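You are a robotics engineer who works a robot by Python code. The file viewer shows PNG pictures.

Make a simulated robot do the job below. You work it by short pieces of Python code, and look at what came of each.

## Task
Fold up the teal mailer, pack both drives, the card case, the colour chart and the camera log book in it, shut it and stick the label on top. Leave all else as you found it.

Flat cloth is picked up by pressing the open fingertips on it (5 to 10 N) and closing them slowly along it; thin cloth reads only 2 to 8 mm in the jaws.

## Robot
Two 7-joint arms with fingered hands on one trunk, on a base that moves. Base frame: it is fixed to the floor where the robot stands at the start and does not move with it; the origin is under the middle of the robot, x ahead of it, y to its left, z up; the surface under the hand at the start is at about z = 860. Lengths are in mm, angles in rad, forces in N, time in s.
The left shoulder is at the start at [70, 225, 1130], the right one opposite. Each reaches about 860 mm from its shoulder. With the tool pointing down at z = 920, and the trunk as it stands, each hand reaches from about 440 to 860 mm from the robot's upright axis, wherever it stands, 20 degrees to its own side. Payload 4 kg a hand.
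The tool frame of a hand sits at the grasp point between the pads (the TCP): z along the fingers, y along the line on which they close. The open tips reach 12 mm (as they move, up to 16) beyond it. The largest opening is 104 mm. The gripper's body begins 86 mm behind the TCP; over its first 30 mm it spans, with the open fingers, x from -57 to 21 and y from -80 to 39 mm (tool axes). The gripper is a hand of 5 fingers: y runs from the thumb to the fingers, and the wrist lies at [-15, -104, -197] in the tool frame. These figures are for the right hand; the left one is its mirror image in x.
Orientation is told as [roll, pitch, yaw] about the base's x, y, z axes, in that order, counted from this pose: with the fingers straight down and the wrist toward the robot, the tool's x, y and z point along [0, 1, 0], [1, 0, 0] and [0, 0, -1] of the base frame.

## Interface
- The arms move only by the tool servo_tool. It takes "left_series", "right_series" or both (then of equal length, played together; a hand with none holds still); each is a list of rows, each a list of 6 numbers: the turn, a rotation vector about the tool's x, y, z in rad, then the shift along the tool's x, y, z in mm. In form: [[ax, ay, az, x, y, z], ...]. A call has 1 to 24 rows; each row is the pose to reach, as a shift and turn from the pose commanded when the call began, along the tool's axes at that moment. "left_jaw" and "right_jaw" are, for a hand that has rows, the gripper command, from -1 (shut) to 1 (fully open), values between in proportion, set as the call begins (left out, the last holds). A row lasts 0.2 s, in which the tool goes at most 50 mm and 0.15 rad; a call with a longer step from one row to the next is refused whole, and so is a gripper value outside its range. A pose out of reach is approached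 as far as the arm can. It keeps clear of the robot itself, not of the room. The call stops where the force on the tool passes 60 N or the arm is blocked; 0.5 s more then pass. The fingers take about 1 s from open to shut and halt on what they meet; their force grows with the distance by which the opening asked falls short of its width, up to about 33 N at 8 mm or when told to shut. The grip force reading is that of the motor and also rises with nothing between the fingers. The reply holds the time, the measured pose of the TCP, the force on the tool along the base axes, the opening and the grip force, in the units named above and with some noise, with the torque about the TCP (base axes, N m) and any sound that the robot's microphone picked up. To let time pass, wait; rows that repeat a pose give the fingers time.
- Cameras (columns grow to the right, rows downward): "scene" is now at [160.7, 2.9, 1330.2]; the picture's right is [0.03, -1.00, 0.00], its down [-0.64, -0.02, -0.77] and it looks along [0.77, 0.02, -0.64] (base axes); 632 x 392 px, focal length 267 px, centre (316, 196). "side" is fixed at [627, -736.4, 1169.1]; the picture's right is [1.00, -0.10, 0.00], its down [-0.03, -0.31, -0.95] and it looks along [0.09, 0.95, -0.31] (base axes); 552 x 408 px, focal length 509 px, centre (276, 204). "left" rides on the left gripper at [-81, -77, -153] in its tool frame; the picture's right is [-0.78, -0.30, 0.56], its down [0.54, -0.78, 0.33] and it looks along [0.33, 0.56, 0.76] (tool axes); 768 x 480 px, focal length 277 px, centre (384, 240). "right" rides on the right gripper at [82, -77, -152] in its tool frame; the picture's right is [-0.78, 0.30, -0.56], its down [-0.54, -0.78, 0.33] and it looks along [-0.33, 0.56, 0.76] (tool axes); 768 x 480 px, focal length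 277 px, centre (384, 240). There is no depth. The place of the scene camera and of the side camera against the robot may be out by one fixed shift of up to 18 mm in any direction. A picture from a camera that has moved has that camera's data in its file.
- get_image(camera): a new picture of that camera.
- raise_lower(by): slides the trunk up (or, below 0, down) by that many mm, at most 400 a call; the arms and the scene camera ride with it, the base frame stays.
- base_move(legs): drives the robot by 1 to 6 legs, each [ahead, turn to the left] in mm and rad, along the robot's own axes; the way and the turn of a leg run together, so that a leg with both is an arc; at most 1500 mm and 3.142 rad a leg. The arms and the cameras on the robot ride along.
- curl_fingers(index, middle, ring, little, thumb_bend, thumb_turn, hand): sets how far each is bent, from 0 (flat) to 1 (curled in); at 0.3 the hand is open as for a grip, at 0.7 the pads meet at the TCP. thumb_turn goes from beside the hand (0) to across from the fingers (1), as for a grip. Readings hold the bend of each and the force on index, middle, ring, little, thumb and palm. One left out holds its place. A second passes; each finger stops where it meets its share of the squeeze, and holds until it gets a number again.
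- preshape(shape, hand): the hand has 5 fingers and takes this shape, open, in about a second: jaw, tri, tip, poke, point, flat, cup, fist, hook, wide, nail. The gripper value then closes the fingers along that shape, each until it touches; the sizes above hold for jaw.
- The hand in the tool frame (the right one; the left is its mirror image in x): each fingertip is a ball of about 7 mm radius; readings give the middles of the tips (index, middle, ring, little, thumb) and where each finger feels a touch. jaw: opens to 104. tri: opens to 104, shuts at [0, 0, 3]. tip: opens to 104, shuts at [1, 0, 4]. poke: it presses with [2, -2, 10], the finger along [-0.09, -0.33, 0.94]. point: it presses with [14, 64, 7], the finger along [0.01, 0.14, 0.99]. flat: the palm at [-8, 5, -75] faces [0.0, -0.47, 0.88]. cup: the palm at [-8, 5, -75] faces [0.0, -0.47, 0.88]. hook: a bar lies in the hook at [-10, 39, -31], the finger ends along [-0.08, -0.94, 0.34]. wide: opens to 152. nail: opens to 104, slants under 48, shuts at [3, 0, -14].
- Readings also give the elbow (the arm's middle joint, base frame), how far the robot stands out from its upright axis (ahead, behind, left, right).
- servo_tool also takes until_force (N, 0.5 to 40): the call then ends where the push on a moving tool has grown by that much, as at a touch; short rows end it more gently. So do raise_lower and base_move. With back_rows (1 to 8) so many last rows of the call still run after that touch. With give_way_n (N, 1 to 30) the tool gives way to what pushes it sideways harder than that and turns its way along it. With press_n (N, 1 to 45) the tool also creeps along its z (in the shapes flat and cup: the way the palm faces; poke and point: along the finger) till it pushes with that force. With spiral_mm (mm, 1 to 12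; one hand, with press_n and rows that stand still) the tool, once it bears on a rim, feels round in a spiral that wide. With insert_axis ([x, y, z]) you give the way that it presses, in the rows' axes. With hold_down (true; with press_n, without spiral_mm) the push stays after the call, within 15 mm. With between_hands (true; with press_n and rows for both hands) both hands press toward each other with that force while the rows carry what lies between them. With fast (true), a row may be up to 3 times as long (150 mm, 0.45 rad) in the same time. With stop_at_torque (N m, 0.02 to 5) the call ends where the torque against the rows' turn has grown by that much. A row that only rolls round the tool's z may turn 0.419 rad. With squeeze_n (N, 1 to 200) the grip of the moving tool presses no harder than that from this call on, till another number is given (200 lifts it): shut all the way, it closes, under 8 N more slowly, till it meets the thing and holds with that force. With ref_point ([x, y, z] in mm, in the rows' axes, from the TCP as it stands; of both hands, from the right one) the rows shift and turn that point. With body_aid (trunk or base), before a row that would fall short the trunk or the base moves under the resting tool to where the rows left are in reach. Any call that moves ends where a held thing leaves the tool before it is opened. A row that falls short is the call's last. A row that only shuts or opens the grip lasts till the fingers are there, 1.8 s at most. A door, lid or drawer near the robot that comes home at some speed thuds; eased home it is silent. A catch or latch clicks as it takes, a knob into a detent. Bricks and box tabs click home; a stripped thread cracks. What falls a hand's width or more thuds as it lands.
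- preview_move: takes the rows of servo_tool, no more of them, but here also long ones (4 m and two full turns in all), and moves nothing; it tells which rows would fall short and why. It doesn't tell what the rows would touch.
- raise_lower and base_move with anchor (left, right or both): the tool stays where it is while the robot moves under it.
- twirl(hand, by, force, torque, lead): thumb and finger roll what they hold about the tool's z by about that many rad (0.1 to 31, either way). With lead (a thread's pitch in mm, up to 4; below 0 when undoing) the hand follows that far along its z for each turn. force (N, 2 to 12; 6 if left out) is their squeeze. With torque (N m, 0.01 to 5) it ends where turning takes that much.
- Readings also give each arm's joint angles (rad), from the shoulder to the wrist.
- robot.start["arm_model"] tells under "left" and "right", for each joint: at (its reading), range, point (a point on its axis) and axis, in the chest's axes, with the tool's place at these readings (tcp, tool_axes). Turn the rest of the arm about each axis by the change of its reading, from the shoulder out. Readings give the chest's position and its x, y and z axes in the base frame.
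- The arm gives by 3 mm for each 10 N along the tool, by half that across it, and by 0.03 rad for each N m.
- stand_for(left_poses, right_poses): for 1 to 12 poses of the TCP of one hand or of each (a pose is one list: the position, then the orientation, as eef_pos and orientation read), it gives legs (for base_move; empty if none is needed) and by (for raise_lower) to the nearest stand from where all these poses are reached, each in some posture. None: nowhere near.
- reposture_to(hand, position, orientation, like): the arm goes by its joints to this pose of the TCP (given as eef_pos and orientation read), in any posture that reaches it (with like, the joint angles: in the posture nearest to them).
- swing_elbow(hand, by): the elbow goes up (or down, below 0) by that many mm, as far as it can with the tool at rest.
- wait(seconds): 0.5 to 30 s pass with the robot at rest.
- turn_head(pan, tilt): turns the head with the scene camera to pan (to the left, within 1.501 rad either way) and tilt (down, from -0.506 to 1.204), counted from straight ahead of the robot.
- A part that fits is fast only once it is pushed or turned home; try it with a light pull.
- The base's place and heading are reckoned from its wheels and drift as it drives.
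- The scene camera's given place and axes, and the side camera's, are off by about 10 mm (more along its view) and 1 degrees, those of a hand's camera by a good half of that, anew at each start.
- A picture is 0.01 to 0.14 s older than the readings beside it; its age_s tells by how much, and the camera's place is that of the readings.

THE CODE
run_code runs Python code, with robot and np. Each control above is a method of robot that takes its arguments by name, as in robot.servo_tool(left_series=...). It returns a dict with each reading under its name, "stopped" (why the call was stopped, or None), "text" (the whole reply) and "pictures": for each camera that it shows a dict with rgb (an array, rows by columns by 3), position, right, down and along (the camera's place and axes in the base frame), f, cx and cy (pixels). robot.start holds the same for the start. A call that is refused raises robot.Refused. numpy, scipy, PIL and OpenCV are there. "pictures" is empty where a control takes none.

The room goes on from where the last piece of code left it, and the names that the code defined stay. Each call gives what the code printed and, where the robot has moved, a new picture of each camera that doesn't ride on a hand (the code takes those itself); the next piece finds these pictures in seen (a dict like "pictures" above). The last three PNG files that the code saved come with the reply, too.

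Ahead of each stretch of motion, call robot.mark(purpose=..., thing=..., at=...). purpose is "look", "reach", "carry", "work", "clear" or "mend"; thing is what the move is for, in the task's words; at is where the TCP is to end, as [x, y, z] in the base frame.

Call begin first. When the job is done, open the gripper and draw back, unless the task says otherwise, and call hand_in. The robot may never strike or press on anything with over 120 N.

Request:
begin()

```text
The code runs in /workdir/runs/start0.
time_s: 0.0
left_eef_pos: [449.7, 262.5, 1062.8]
left_orientation: [0.001, 0.002, 0.002]
left_wrist_force: [0.4, 0.6, 0.7]
left_wrist_torque: [0.01, 0.03, 0.03]
left_finger_gap: 104.0
left_finger_force: 0.1
left_shape: jaw
left_bend: [0.3, 0.3, 0.3, 0.3, 0.3, 0.97]
left_finger forces: [0.1, 0.1, 0.0, 0.0, 0.1, 0.1]
left_fingertips: [[-5.5, 58.1, 3.1], [10.9, 58.5, 4.4], [28.3, 60.2, -0.6], [43.8, 57.3, -19.7], [0.6, -58.5, 1.3]]
left_joint angles: [1.047, 0.908, -0.394, 2.26, 1.131, -2.009, 0.857]
left_elbow: [259.9, 480.9, 1039.3]
right_eef_pos: [464.0, -139.2, 955.8]
right_orientation: [0.001, 0.001, -0.001]
right_wrist_force: [0.1, -0.4, -0.1]
right_wrist_torque: [-0.01, 0.0, 0.02]
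right_finger_gap: 103.5
right_finger_force: 0.0
right_shape: jaw
right_bend: [0.3, 0.3, 0.3, 0.3, 0.3, 0.97]
right_finger forces: [0.0, 0.1, 0.1, 0.0, 0.1, 0.1]
right_fingertips: [[6.2, 57.9, 2.9], [-10.9, 59.6, 3.6], [-28.6, 58.6, -0.5], [-43.2, 57.1, -18.8], [0.0, -59.2, 1.8]]
right_joint angles: [0.888, 0.569, -0.71, 2.297, 0.658, -2.009, 1.012]
right_elbow: [303.2, -392.4, 961.1]
trunk travel left (down, up): [-625.0, 315.0]
robot x, y, heading: [2.6, 3.2, -0.004]
stands out: [540.0, 270.0, 561.0, 469.0]
chest position: [0.0, 0.6, 1129.0]
chest axes: [[1.0, 0.0, -0.0002], [0.0, 1.0, -0.0001], [0.0002, 0.0001, 1.0]]
head pan, tilt: [0.026, 0.695]
at 0 s; pictures: scene, side
```

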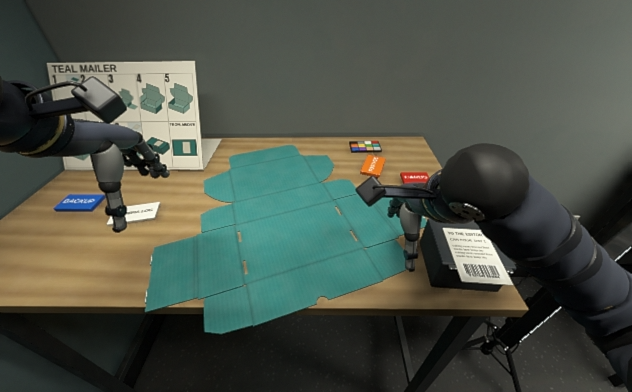

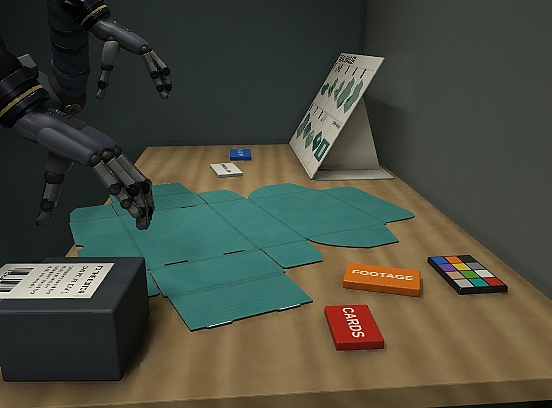

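```python
from PIL import Image
import os, json
print(os.getcwd())
print(robot.start.keys())
def save(p, name, k=2, box=None):
    im=Image.fromarray(p['rgb'])
    if box: im=im.crop(box)
    im=im.resize((int(im.width*k),int(im.height*k)),Image.LANCZOS)
    im.save(name)
P={}
for c in ['scene','side','left','right']:
    r=robot.get_image(camera=c)
    P[c]=r['pictures'][c]
    print(c,{k:v for k,v in P[c].items() if k!='rgb'})
save(P['left'],'l.png',2); save(P['right'],'r.png',2); save(P['scene'],'s.png',3)
print(robot.start['arm_model'])
```

```text
/workdir/runs/start0
dict_keys(['stopped', 'text', 'time_s', 'left_eef_pos', 'left_orientation', 'left_wrist_force', 'left_wrist_torque', 'left_finger_gap', 'left_finger_force', 'left_shape', 'left_bend', 'left_finger forces', 'left_fingertips', 'left_joint angles', 'left_elbow', 'right_eef_pos', 'right_orientation', 'right_wrist_force', 'right_wrist_torque', 'right_finger_gap', 'right_finger_force', 'right_shape', 'right_bend', 'right_finger forces', 'right_fingertips', 'right_joint angles', 'right_elbow', 'trunk travel left (down, up)', 'robot x, y, heading', 'stands out', 'chest position', 'chest axes', 'head pan, tilt', 'pictures', 'arm_model'])
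scene {'position': array([ 160.7,    2.9, 1330.2]), 'right': array([ 2.560e-02, -9.997e-01,  1.000e-04]), 'down': array([-0.6406, -0.0165, -0.7677]), 'along': array([ 0.7674,  0.0196, -0.6408]), 'f': 267.4, 'cx': 316.0, 'cy': 196.0, 'age_s': 0.022}
side {'position': array([ 627. , -736.4, 1169.1]), 'right': array([ 0.9953, -0.097 ,  0.    ]), 'down': array([-0.0298, -0.3059, -0.9516]), 'along': array([ 0.0923,  0.9471, -0.3073]), 'f': 509.4, 'cx': 276.0, 'cy': 204.0, 'age_s': 0.051}
left {'position': array([ 374.4,  181. , 1215.3]), 'right': array([-0.2944, -0.7768, -0.5567]), 'down': array([-0.778 ,  0.5331, -0.3323]), 'along': array([ 0.5549,  0.3353, -0.7614]), 'f': 277.0, 'cx': 384.0, 'cy': 240.0, 'age_s': 0.041}
right {'position': array([ 386.4,  -56. , 1107.2]), 'right': array([ 0.2969, -0.7757,  0.557 ]), 'down': array([-0.7766, -0.5355, -0.3318]), 'along': array([ 0.5556, -0.3341, -0.7614]), 'f': 277.0, 'cx': 384.0, 'cy': 240.0, 'age_s': 0.039}
{'left': {'at': [1.0472, 0.90757, -0.39532, 2.25968, 1.13132, -2.00835, 0.85661], 'range': [[-1.15192, 2.96706], [-0.40143, 2.56563], [-2.56563, 2.56563], [0.03491, 2.51327], [-2.86234, 2.86234], [-2.00713, 2.00713], [-3.00197, 3.00197]], 'point': [[69.8, 154.9, 0.1], [69.8, 224.9, 0.1], [122.6, 302.9, -30.4], [260.3, 480.2, -88.5], [299.5, 421.5, -16.0], [345.9, 277.4, 130.6], [379.0, 277.4, 86.6]], 'axis': [[0.0, -1.0, -0.0001], [0.4999, -0.0001, 0.8661], [-0.5332, -0.788, 0.3078], [0.4373, -0.5682, -0.6971], [-0.2201, 0.6839, -0.6956], [-0.603, -0.6559, -0.4541], [-0.6013, -0.0004, 0.799]], 'slides': [False, False, False, False, False, False, False], 'tcp': [450.3, 262.4, -66.7], 'tool_axes': [[-0.0011, 1.0, -0.0003], [1.0, 0.0011, -0.0006], [-0.0006, -0.0003, -1.0]]}, 'right': {'at': [0.88907, 0.5695, -0.71, 2.29773, 0.65834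, -2.00957, 1.01316], 'range': [[-1.15192, 2.96706], [-0.40143, 2.56563], [-2.56563, 2.56563], [0.03491, 2.51327], [-2.86234, 2.86234], [-2.00713, 2.00713], [-3.00197, 3.00197]], 'point': [[69.8, -155.1, 0.1], [69.8, -225.1, 0.1], [134.6, -278.5, -52.5], [300.7, -392.0, -167.7], [332.9, -316.6, -108.5], [359.6, -154.6, 23.7], [392.7, -154.6, -20.2]], 'axis': [[0.0, -1.0, -0.0001], [-0.6299, 0.0, -0.7766], [0.654, -0.5392, -0.5305], [0.093, -0.6387, 0.7638], [0.1263, 0.7685, 0.6272], [0.6778, -0.5285, 0.5111], [0.602, -0.0001, -0.7985]], 'slides': [False, False, False, False, False, False, False], 'tcp': [464.1, -139.6, -173.5], 'tool_axes': [[-0.0006, 1.0, -0.0006], [1.0, 0.0006, 0.0002], [0.0002, -0.0006, -1.0]]}}
at 0 s; pictures: l.png, r.png, s.png
```

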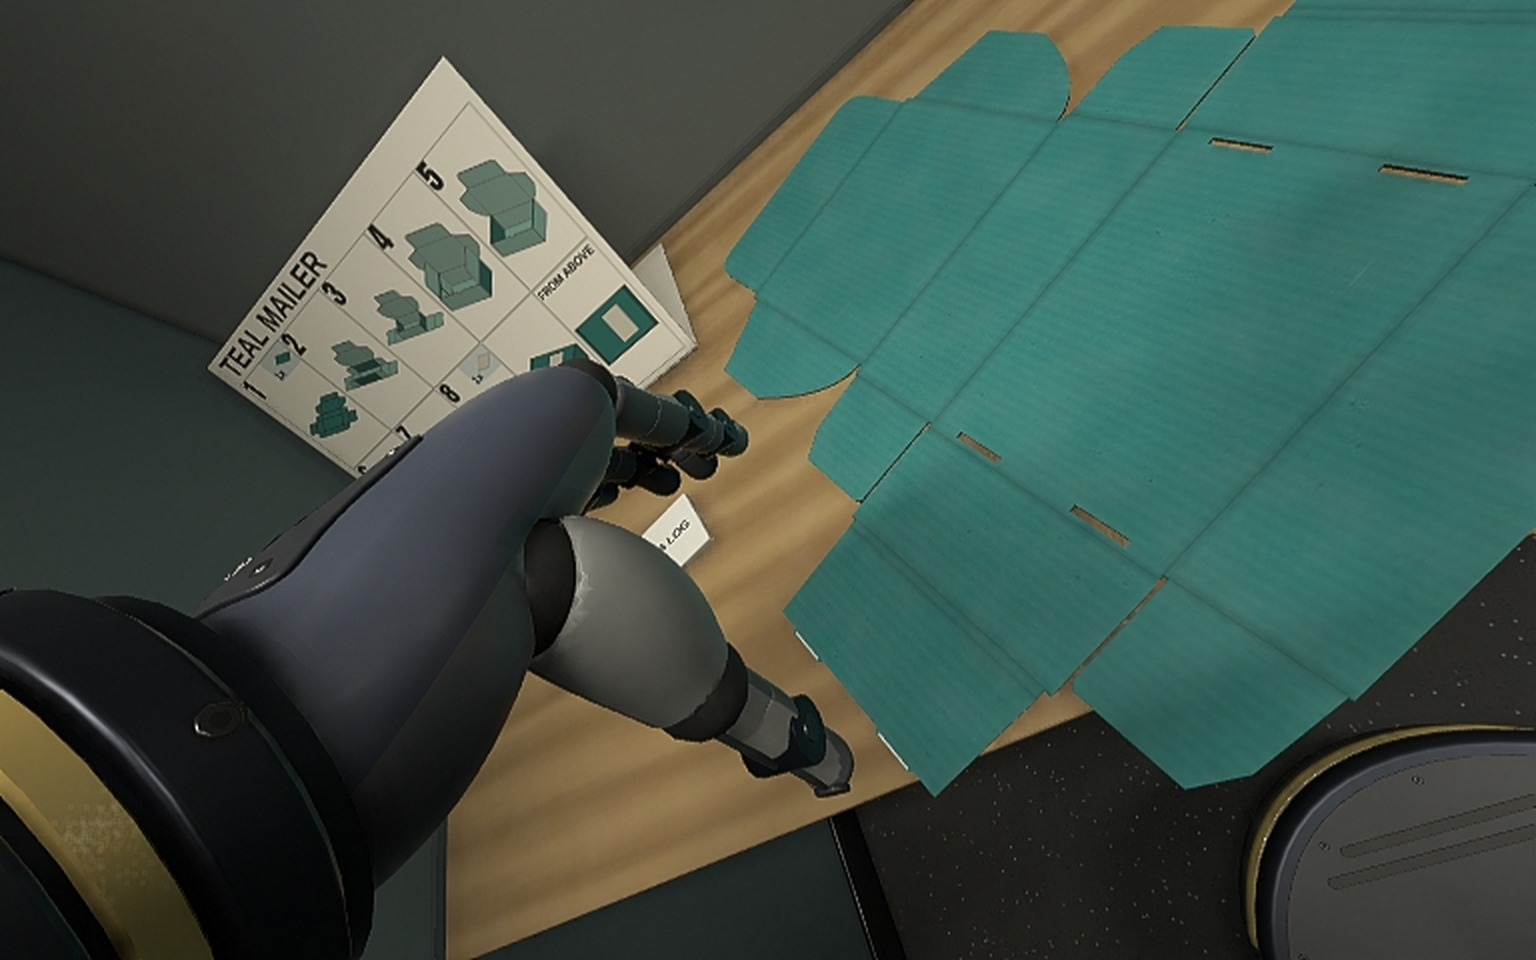

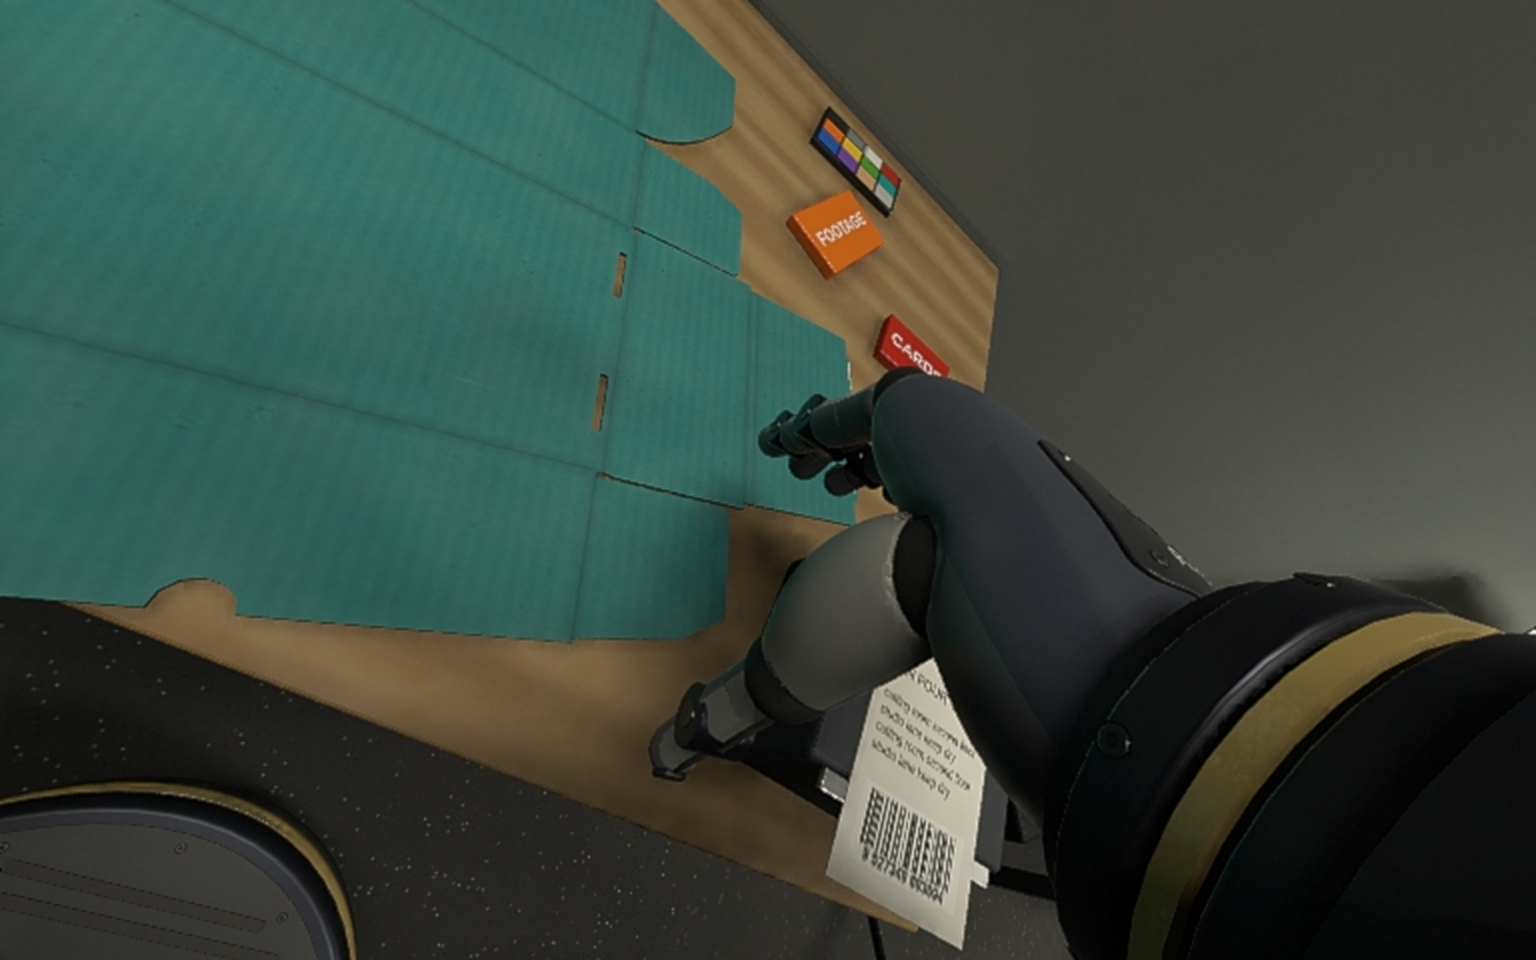

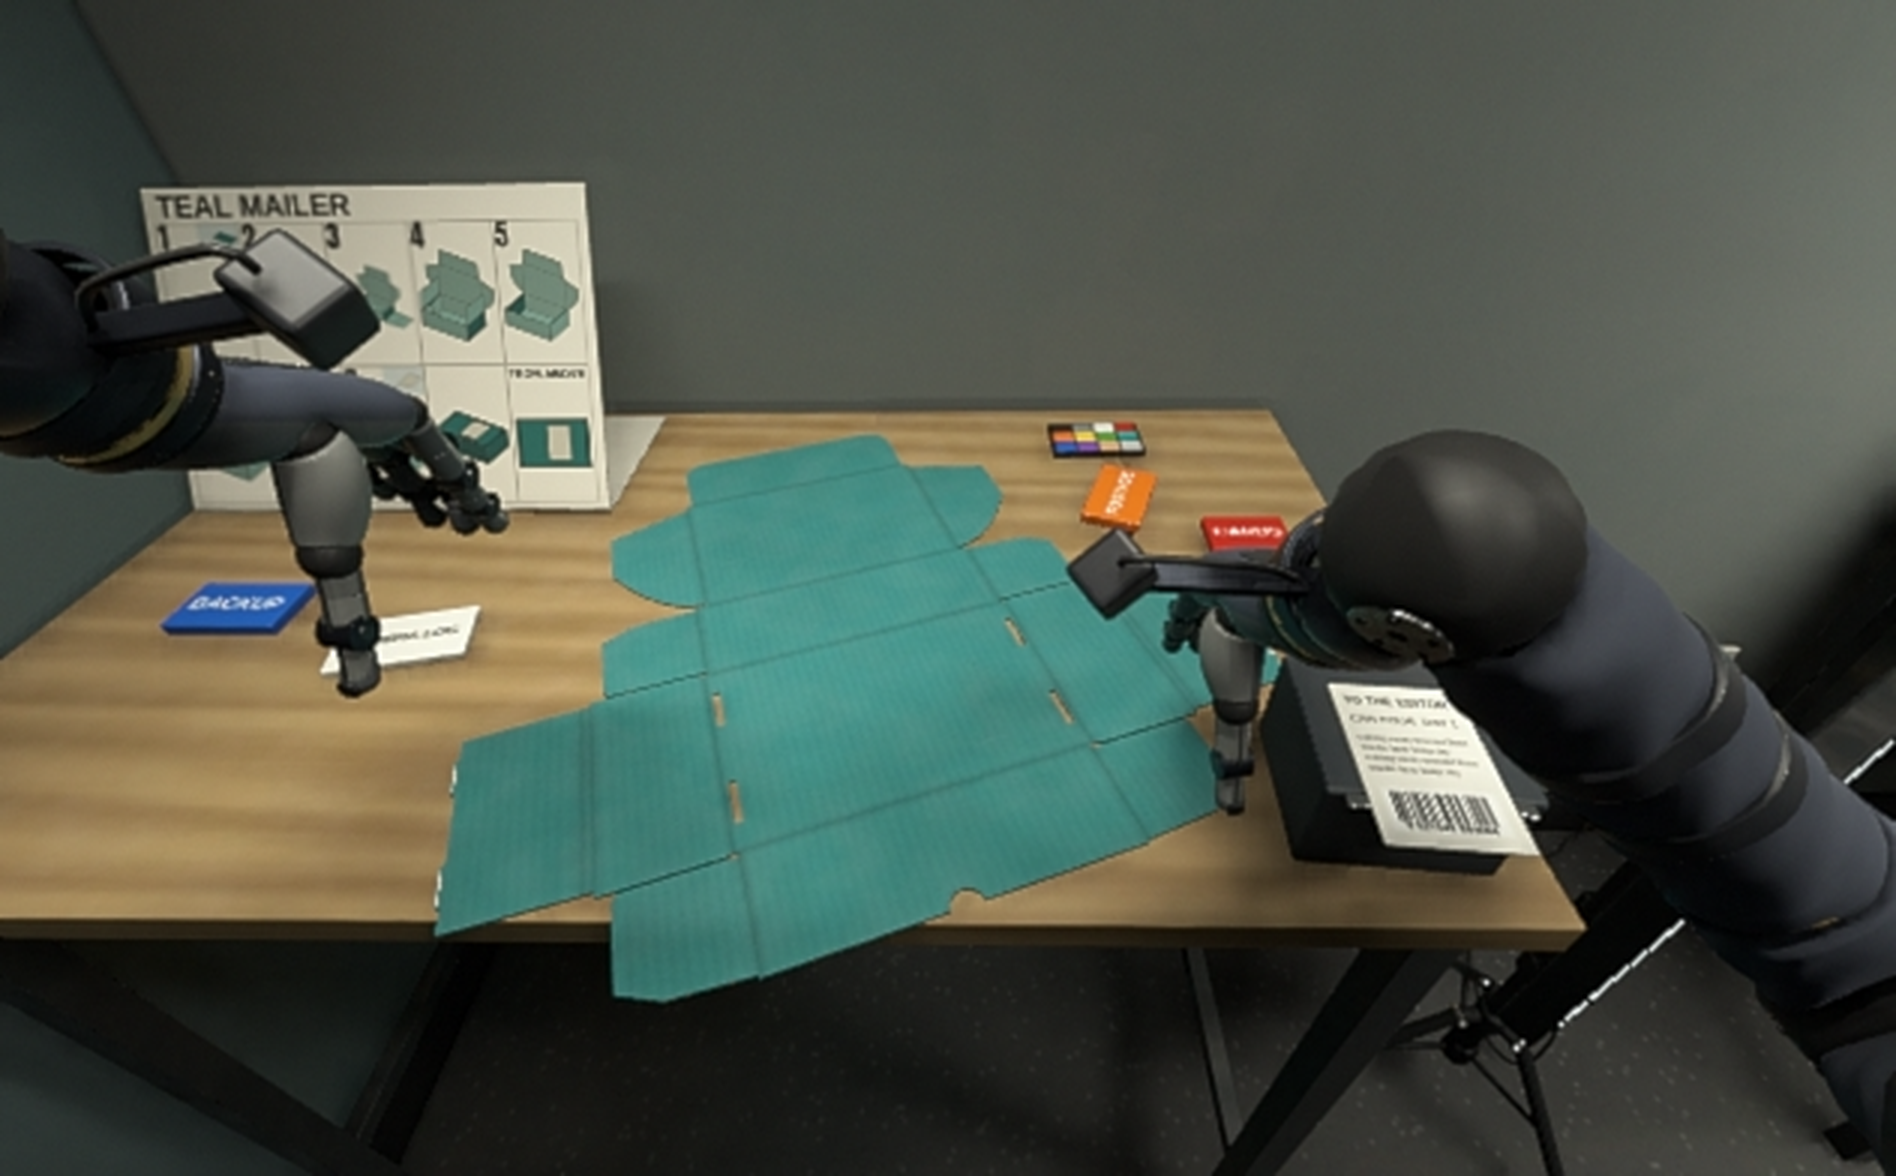

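```python
import cv2
def grab(c,n=1):
    ps=[robot.get_image(camera=c)['pictures'][c] for i in range(n)]
    p=dict(ps[-1]); p['rgb']=np.mean([q['rgb'].astype(float) for q in ps],0).round().astype(np.uint8)
    return p
def ray(p,u,v):
    d=np.array(p['along'])+np.array(p['right'])*(u-p['cx'])/p['f']+np.array(p['down'])*(v-p['cy'])/p['f']
    return d/np.linalg.norm(d)
def onz(p,u,v,z=860):
    d=ray(p,u,v); o=np.array(p['position']); return o+d*(z-o[2])/d[2]
def proj(p,X):
    X=np.asarray(X,float)-np.array(p['position'])
    zz=X@np.array(p['along'])
    return np.stack([p['cx']+p['f']*(X@np.array(p['right']))/zz, p['cy']+p['f']*(X@np.array(p['down']))/zz],-1)
def tri(obs):
    A=np.zeros((3,3));b=np.zeros(3)
    for p,u,v in obs:
        d=ray(p,u,v);M=np.eye(3)-np.outer(d,d);A+=M;b+=M@np.array(p['position'])
    X=np.linalg.solve(A,b)
    return X,[np.round(proj(p,X)-[u,v],1) for p,u,v in obs]
def ortho(p,z=860,xr=(280,980),yr=(-500,600),s=1.4,grid=50,name=None):
    xs=xr[1]-np.arange(int((xr[1]-xr[0])*s))/s; ys=yr[1]-np.arange(int((yr[1]-yr[0])*s))/s
    Y,X=np.meshgrid(ys,xs); W=np.stack([X,Y,np.full_like(X,z)],-1)
    uv=proj(p,W).astype(np.float32)
    im=cv2.remap(p['rgb'],uv[...,0],uv[...,1],cv2.INTER_CUBIC)
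    im[((W-p['position'])@p['along'])<0]=0
    if grid:
        ov=im.copy()
        for x in np.arange(np.ceil(xr[0]/grid)*grid,xr[1],grid):
            r=int(round((xr[1]-x)*s)); cv2.line(ov,(0,r),(im.shape[1],r),(255,255,255),1); cv2.putText(im,str(int(x)),(2,r-2),0,0.45,(255,255,0),1);cv2.putText(ov,str(int(x)),(2,r-2),0,0.45,(255,255,0),1)
        for y in np.arange(np.ceil(yr[0]/grid)*grid,yr[1],grid):
            c=int(round((yr[1]-y)*s)); cv2.line(ov,(c,0),(c,im.shape[0]),(255,255,255),1); cv2.putText(im,str(int(y)),(c+2,12),0,0.45,(255,255,0),1);cv2.putText(ov,str(int(y)),(c+2,12),0,0.45,(255,255,0),1)
        im=cv2.addWeighted(im,0.75,ov,0.25,0)
    if name: Image.fromarray(im).save(name)
    return im
P0={c:grab(c,6) for c in ['scene','side','left','right']}
ortho(P0['scene'],name='o1.png');ortho(P0['left'],name='o2.png');ortho(P0['right'],name='o3.png')
```

```text
at 0 s; pictures: o1.png, o2.png, o3.png
```

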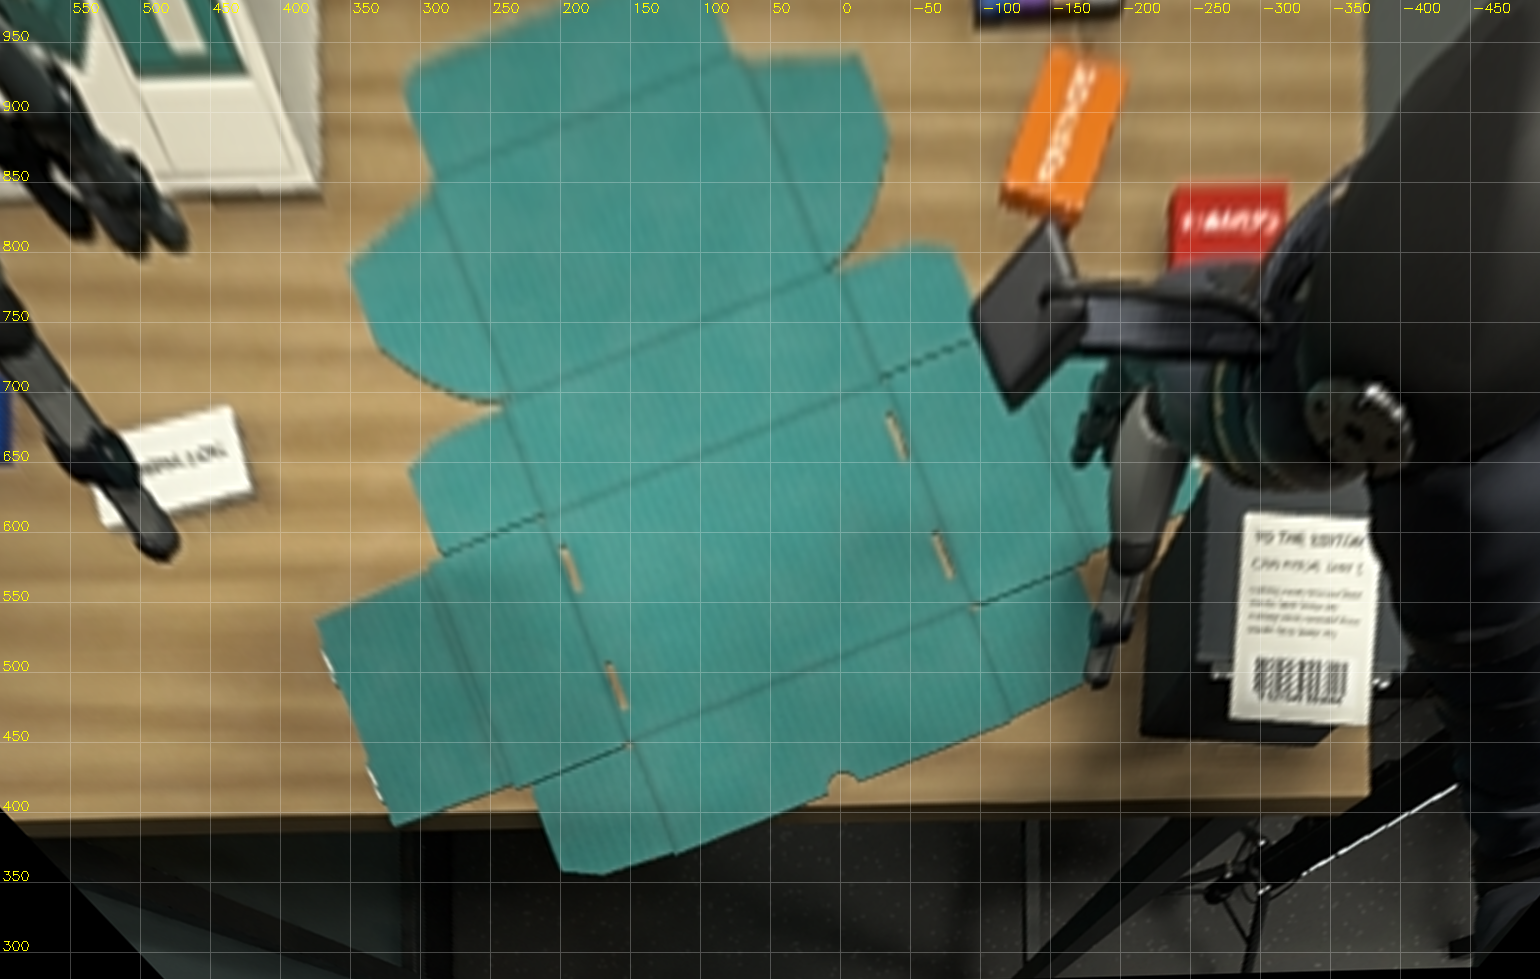

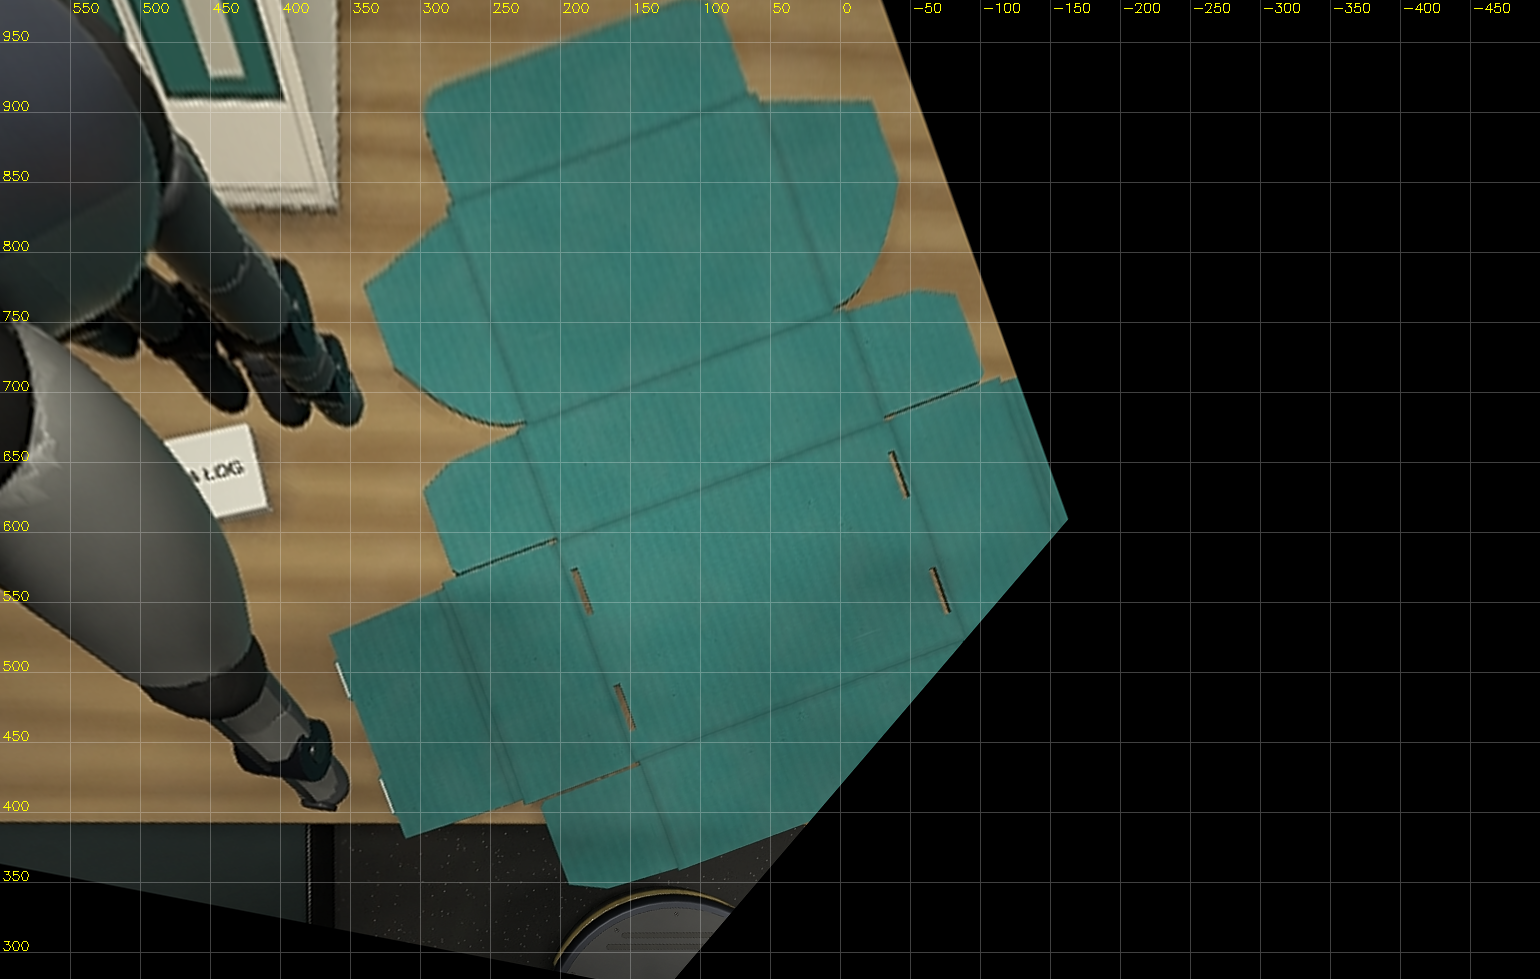

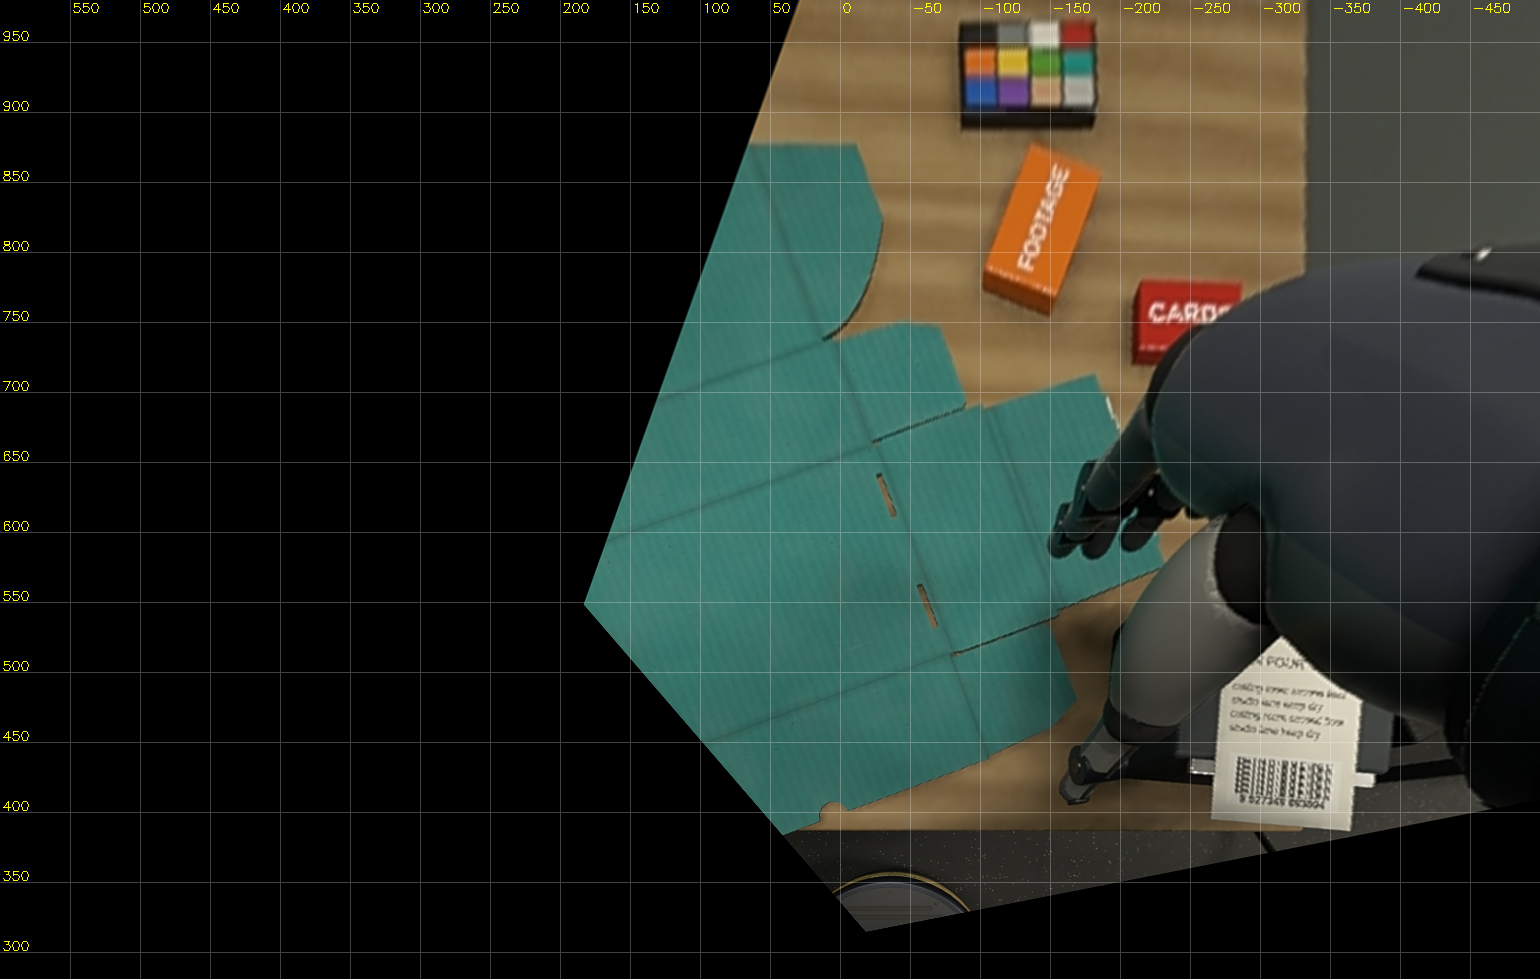

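```python
def warp(p,q,W,H,name):
    M=cv2.getPerspectiveTransform(np.float32(q),np.float32([[0,0],[W,0],[W,H],[0,H]]))
    Image.fromarray(cv2.warpPerspective(p['rgb'],M,(W,H),flags=cv2.INTER_CUBIC)).save(name)
save(P0['left'],'a.png',6,(95,20,365,250))
save(P0['side'],'b.png',3)
warp(P0['side'],[(342,53),(384,56),(311,179),(289,143)],1400,1000,'c.png')
```

```text
at 0 s; pictures: a.png, b.png, c.png
```

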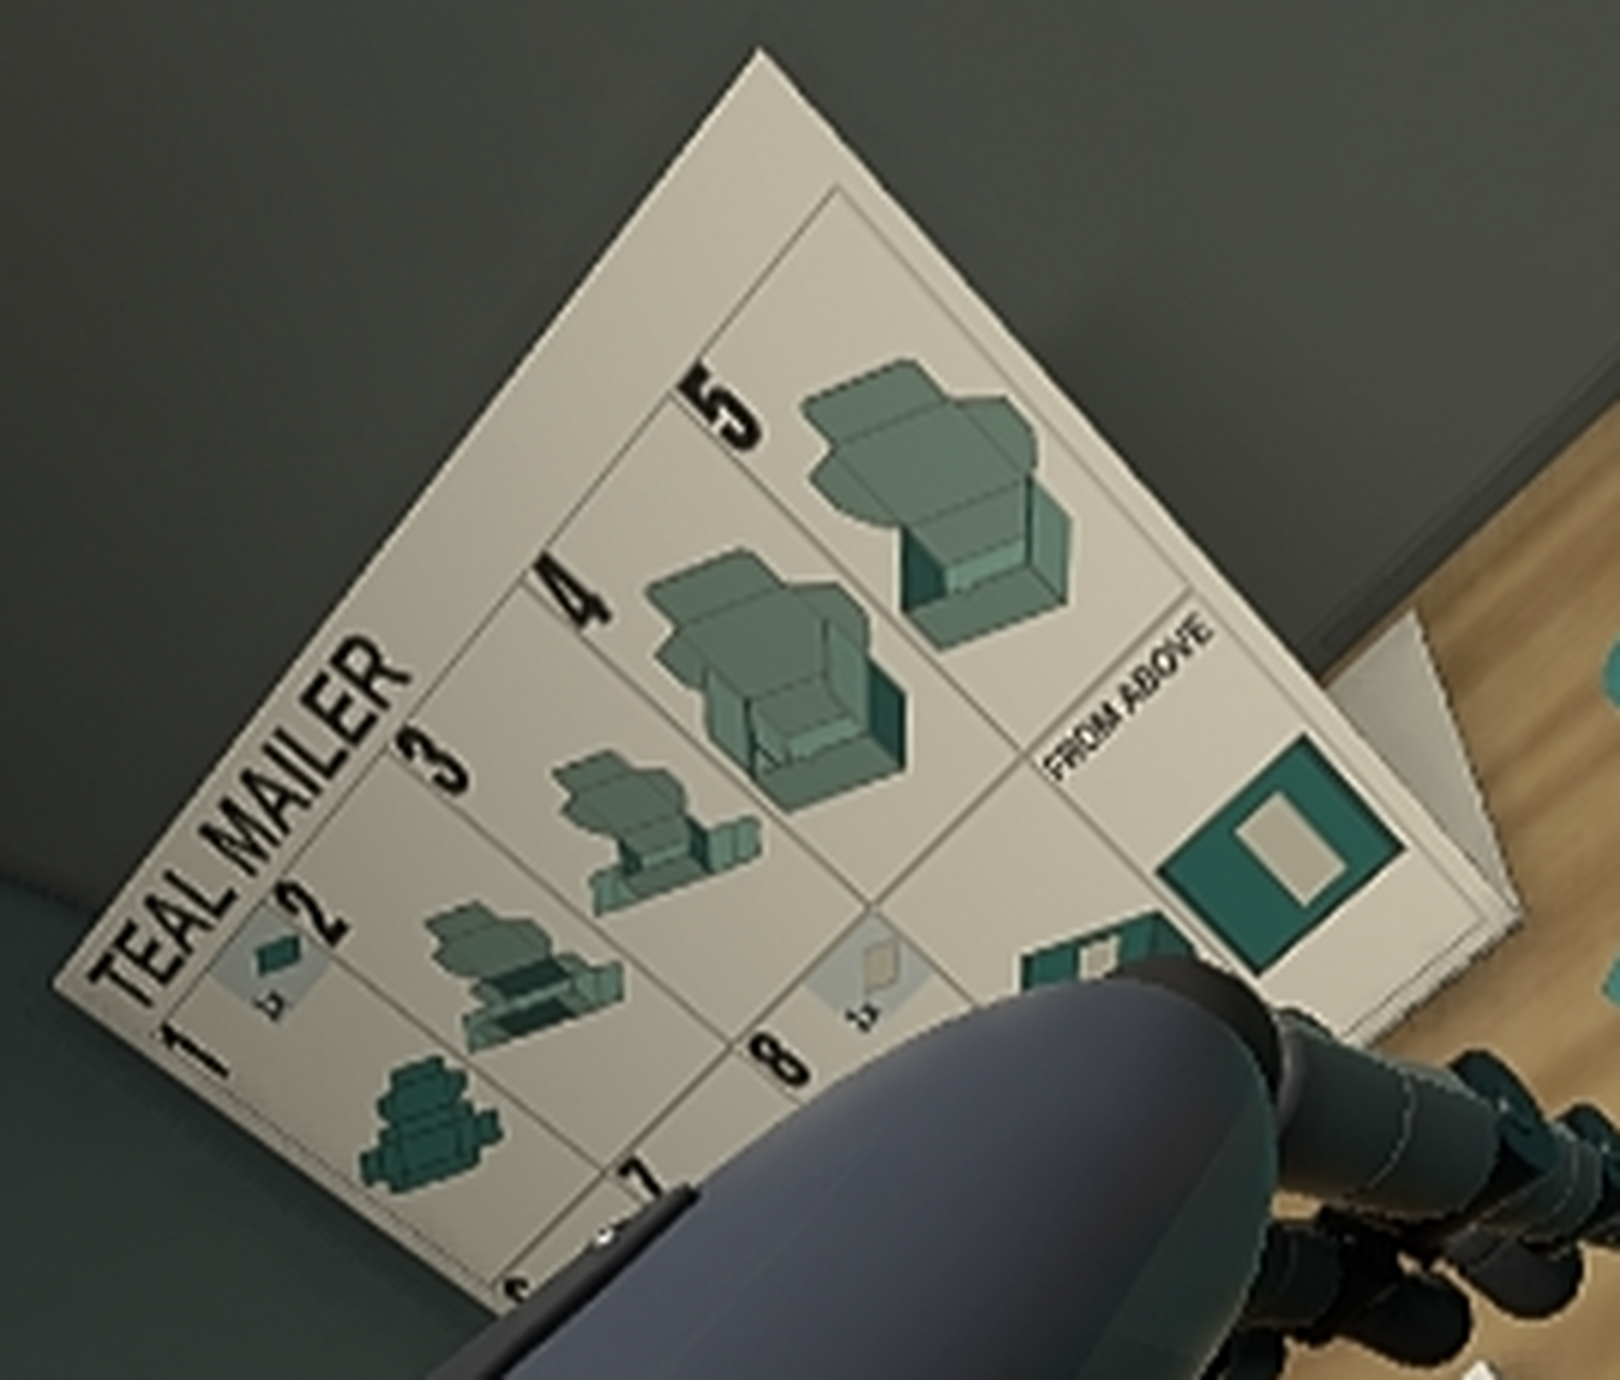

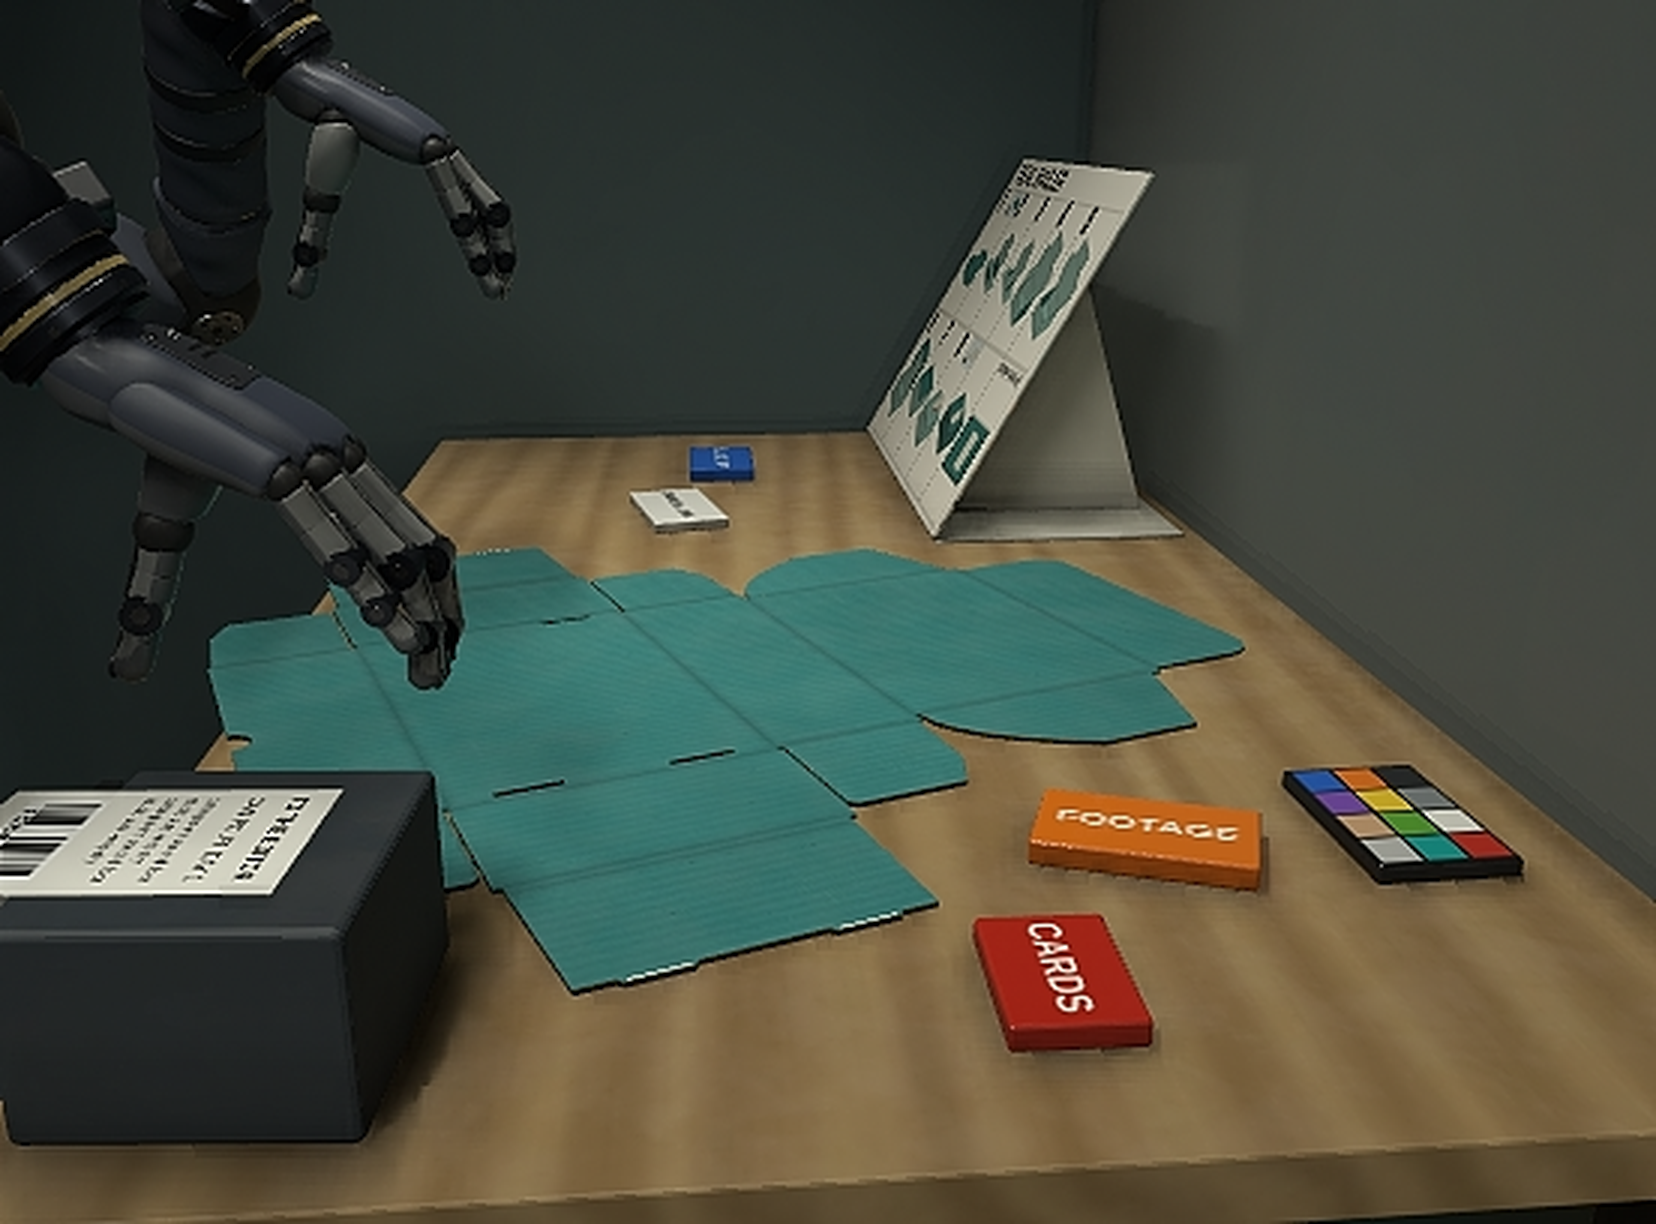

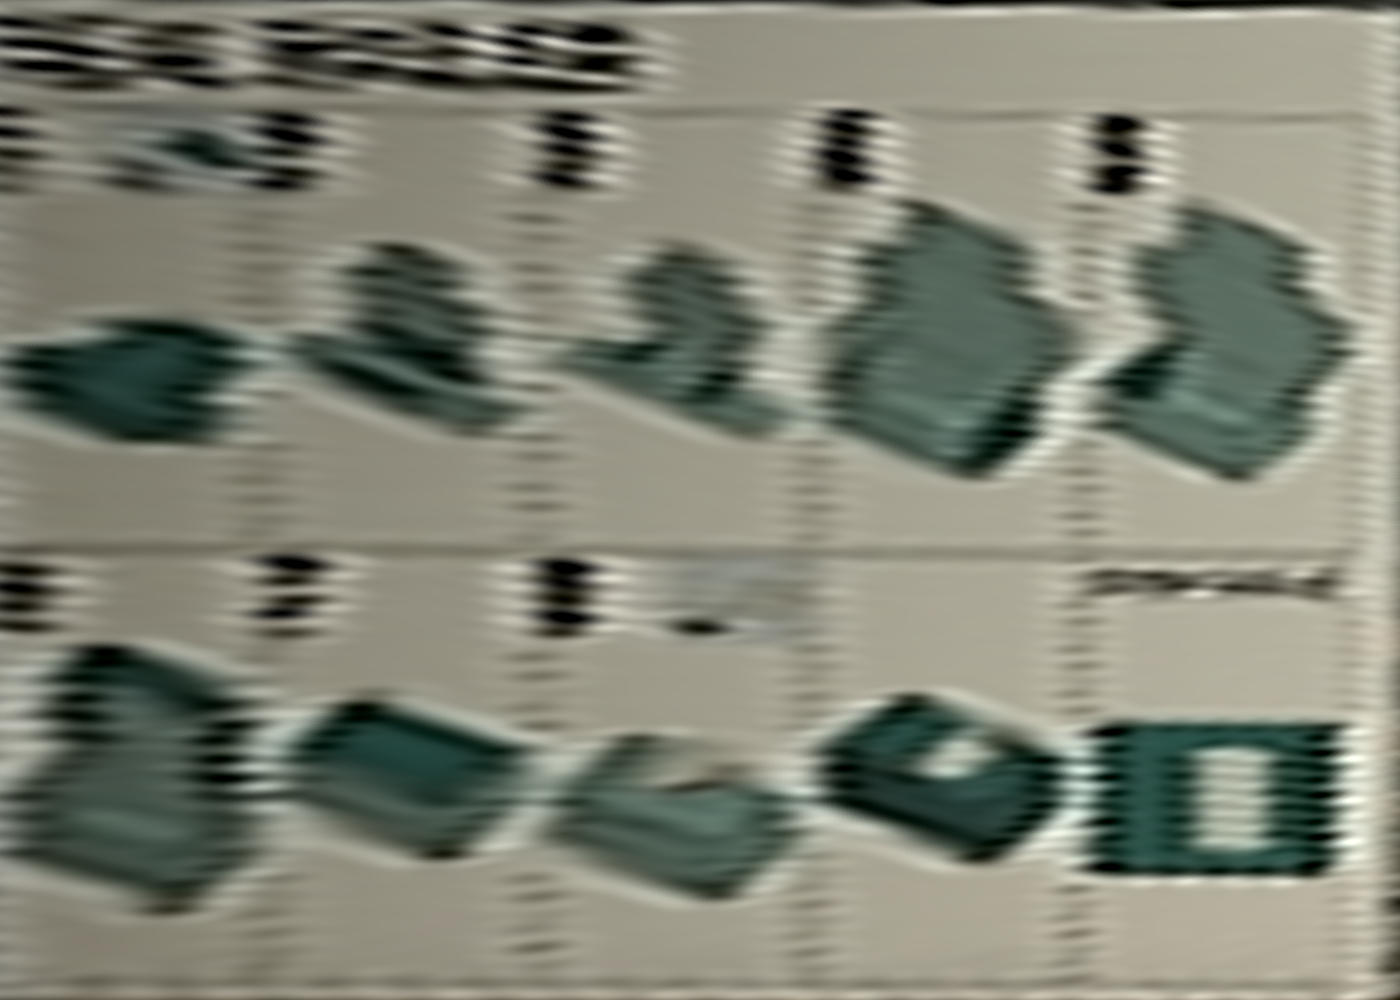

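```python
from scipy.optimize import least_squares
from scipy.spatial.transform import Rotation as Rot
# picks in enlarged pictures (scale), converted to pixel coordinates
picks={
'left':(2,{'BL':(929,425),'FL':(1166,577),'BR':(1179,128),'HL':(861,366),'HR':(1062,119),'ILb':(783,611),'ILf':(935,796),'EFL1':(1185,789),'FWL':(1355,699),'WL1':(724,370),'WL2':(757,398),'WR1':(989,31),'WR2':(1046,33),'sLb':(979,447),'sLf':(1100,526),'sRb':(1241,145),'sRf':(1423,174),'EBL':(808,458),'EBLi':(861,501),'EBRi':(1256,36)}),
'right':(2,{'BR':(636,229),'FR':(598,474),'HR':(637,131),'WR1':(736,79),'WR2':(733,126),'sRb':(620,275),'sRf':(600,403),'EBRi':(738,275),'IRb':(845,339),'IRf':(855,525),'FWR':(572,642),'EFR1':(724,621),'notch':(191,579)}),
'scene':(3,{'BL':(708,673),'FL':(736,856),'BR':(1003,598),'FR':(1096,744),'HL':(697,607),'HR':(964,547),'ILb':(463,743),'ILf':(436,936),'EFL1':(612,996),'FWL':(760,978),'FWR':(1149,842),'WL1':(612,541),'WL2':(613,574),'WR1':(984,466),'WR2':(1002,493),'sLb':(719,709),'sLf':(736,803),'sRb':(1014,631),'sRf':(1061,707),'EBLi':(605,698),'notch':(966,889)}),
'side':(3,{'BL':(624,610),'FL':(355,647),'BR':(781,746),'FR':(446,809),'HL':(745,597),'HR':(919,715),'ILb':(541,548),'WR1':(1197,723),'WR2':(1110,740),'sRb':(702,757),'sRf':(529,788),'EBRi':(850,803),'IRb':(938,904),'IRf':(572,990)})}
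def cor(p,e):
    q=dict(p); R=Rot.from_rotvec(e[3:]).as_matrix()
    A=np.array([p['right'],p['down'],p['along']]).T  # cam->base
    u,s,vt=np.linalg.svd(A);A=u@vt
    q['position']=np.array(p['position'])+A@e[:3]
    A=A@R
    q['right'],q['down'],q['along']=A.T
    return q
cams=['left','right','scene','side']
names=sorted({n for c in cams for n in picks[c][1]})
obs=[(c,n,(np.array(uv)+0.5)/picks[c][0]-0.5) for c in cams for n,uv in picks[c][1].items()]
X0=[]
for n in names:
    c,_,uv=[o for o in obs if o[1]==n][0]; X0.append(onz(P0[c],*uv)[:2])
sig={'left':(4,.007),'right':(4,.007),'scene':(10,.012),'side':(10,.012)}
def res(x):
    E={c:x[6*i:6*i+6] for i,c in enumerate(cams)}; z=x[24]; X=x[25:].reshape(-1,2)
    C={c:cor(P0[c],E[c]) for c in cams}
    r=[(proj(C[c],[*X[names.index(n)],z])-uv)/0.6 for c,n,uv in obs]
    for c in cams: r+= [E[c][:3]/sig[c][0],E[c][3:]/sig[c][1]]
    r.append([(z-862)/8])
    return np.concatenate(r)
s=least_squares(res,np.r_[np.zeros(24),862,np.ravel(X0)],x_scale='jac')
print(s.cost,len(s.fun),s.x[24])
for i,c in enumerate(cams): print(c,s.x[6*i:6*i+3].round(1),np.degrees(s.x[6*i+3:6*i+6]).round(2))
for n,X in zip(names,s.x[25:].reshape(-1,2)): print(n,X.round(1))
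print([(o[0],o[1],s.fun[2*i:2*i+2].round(1)) for i,o in enumerate(obs) if np.abs(s.fun[2*i:2*i+2]).max()>1.5])
C=np.linalg.inv(s.jac.T@s.jac);print(np.sqrt(np.diag(C))[24:29])
```

```text
43.042256019073946 161 862.9698995571102
left [-2.2  2.9  1.9] [-0.28  0.89 -0.08]
right [ 6.6  0.5 -2.3] [ 0.14  0.68 -0.24]
scene [-0.5 17.9 10. ] [-0.34  0.12  1.06]
side [5.3 4.7 6.6] [-0.17 -0.43 -0.05]
BL [585.  202.1]
BR [671.7 -30.6]
EBL [619.1 294.3]
EBLi [561.  271.3]
EBRi [698.8 -97. ]
EFL1 [344.1 193.4]
EFR1 [ 483.  -178.4]
FL [429.4 143.9]
FR [516.1 -87.6]
FWL [354.5 115.1]
FWR [ 441.4 -114.1]
HL [663.4 224.1]
HR [746.    4.9]
ILb [518.2 359.5]
ILf [377.2 307.5]
IRb [ 724.6 -192.6]
IRf [ 583.2 -243.5]
WL1 [758.6 334.2]
WL2 [705.1 314.7]
WR1 [888.6 -17.7]
WR2 [836.1 -37.9]
notch [407.5   3.9]
sLb [549.3 183.5]
sLf [468.1 153.8]
sRb [632.1 -39.7]
sRf [551.2 -69.4]
[('left', 'HL', array([-0.8,  1.7])), ('left', 'EBRi', array([-0.2, -2. ])), ('right', 'EBRi', array([-1.6,  0. ])), ('scene', 'HL', array([ 2.9, -0.2])), ('scene', 'HR', array([-1.5, -0.1])), ('scene', 'notch', array([-1.8,  0.2]))]
[3.83290568 3.67562708 3.66959054 4.07417723 3.10761012]
at 0 s; pictures: none, as the robot has not moved
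```

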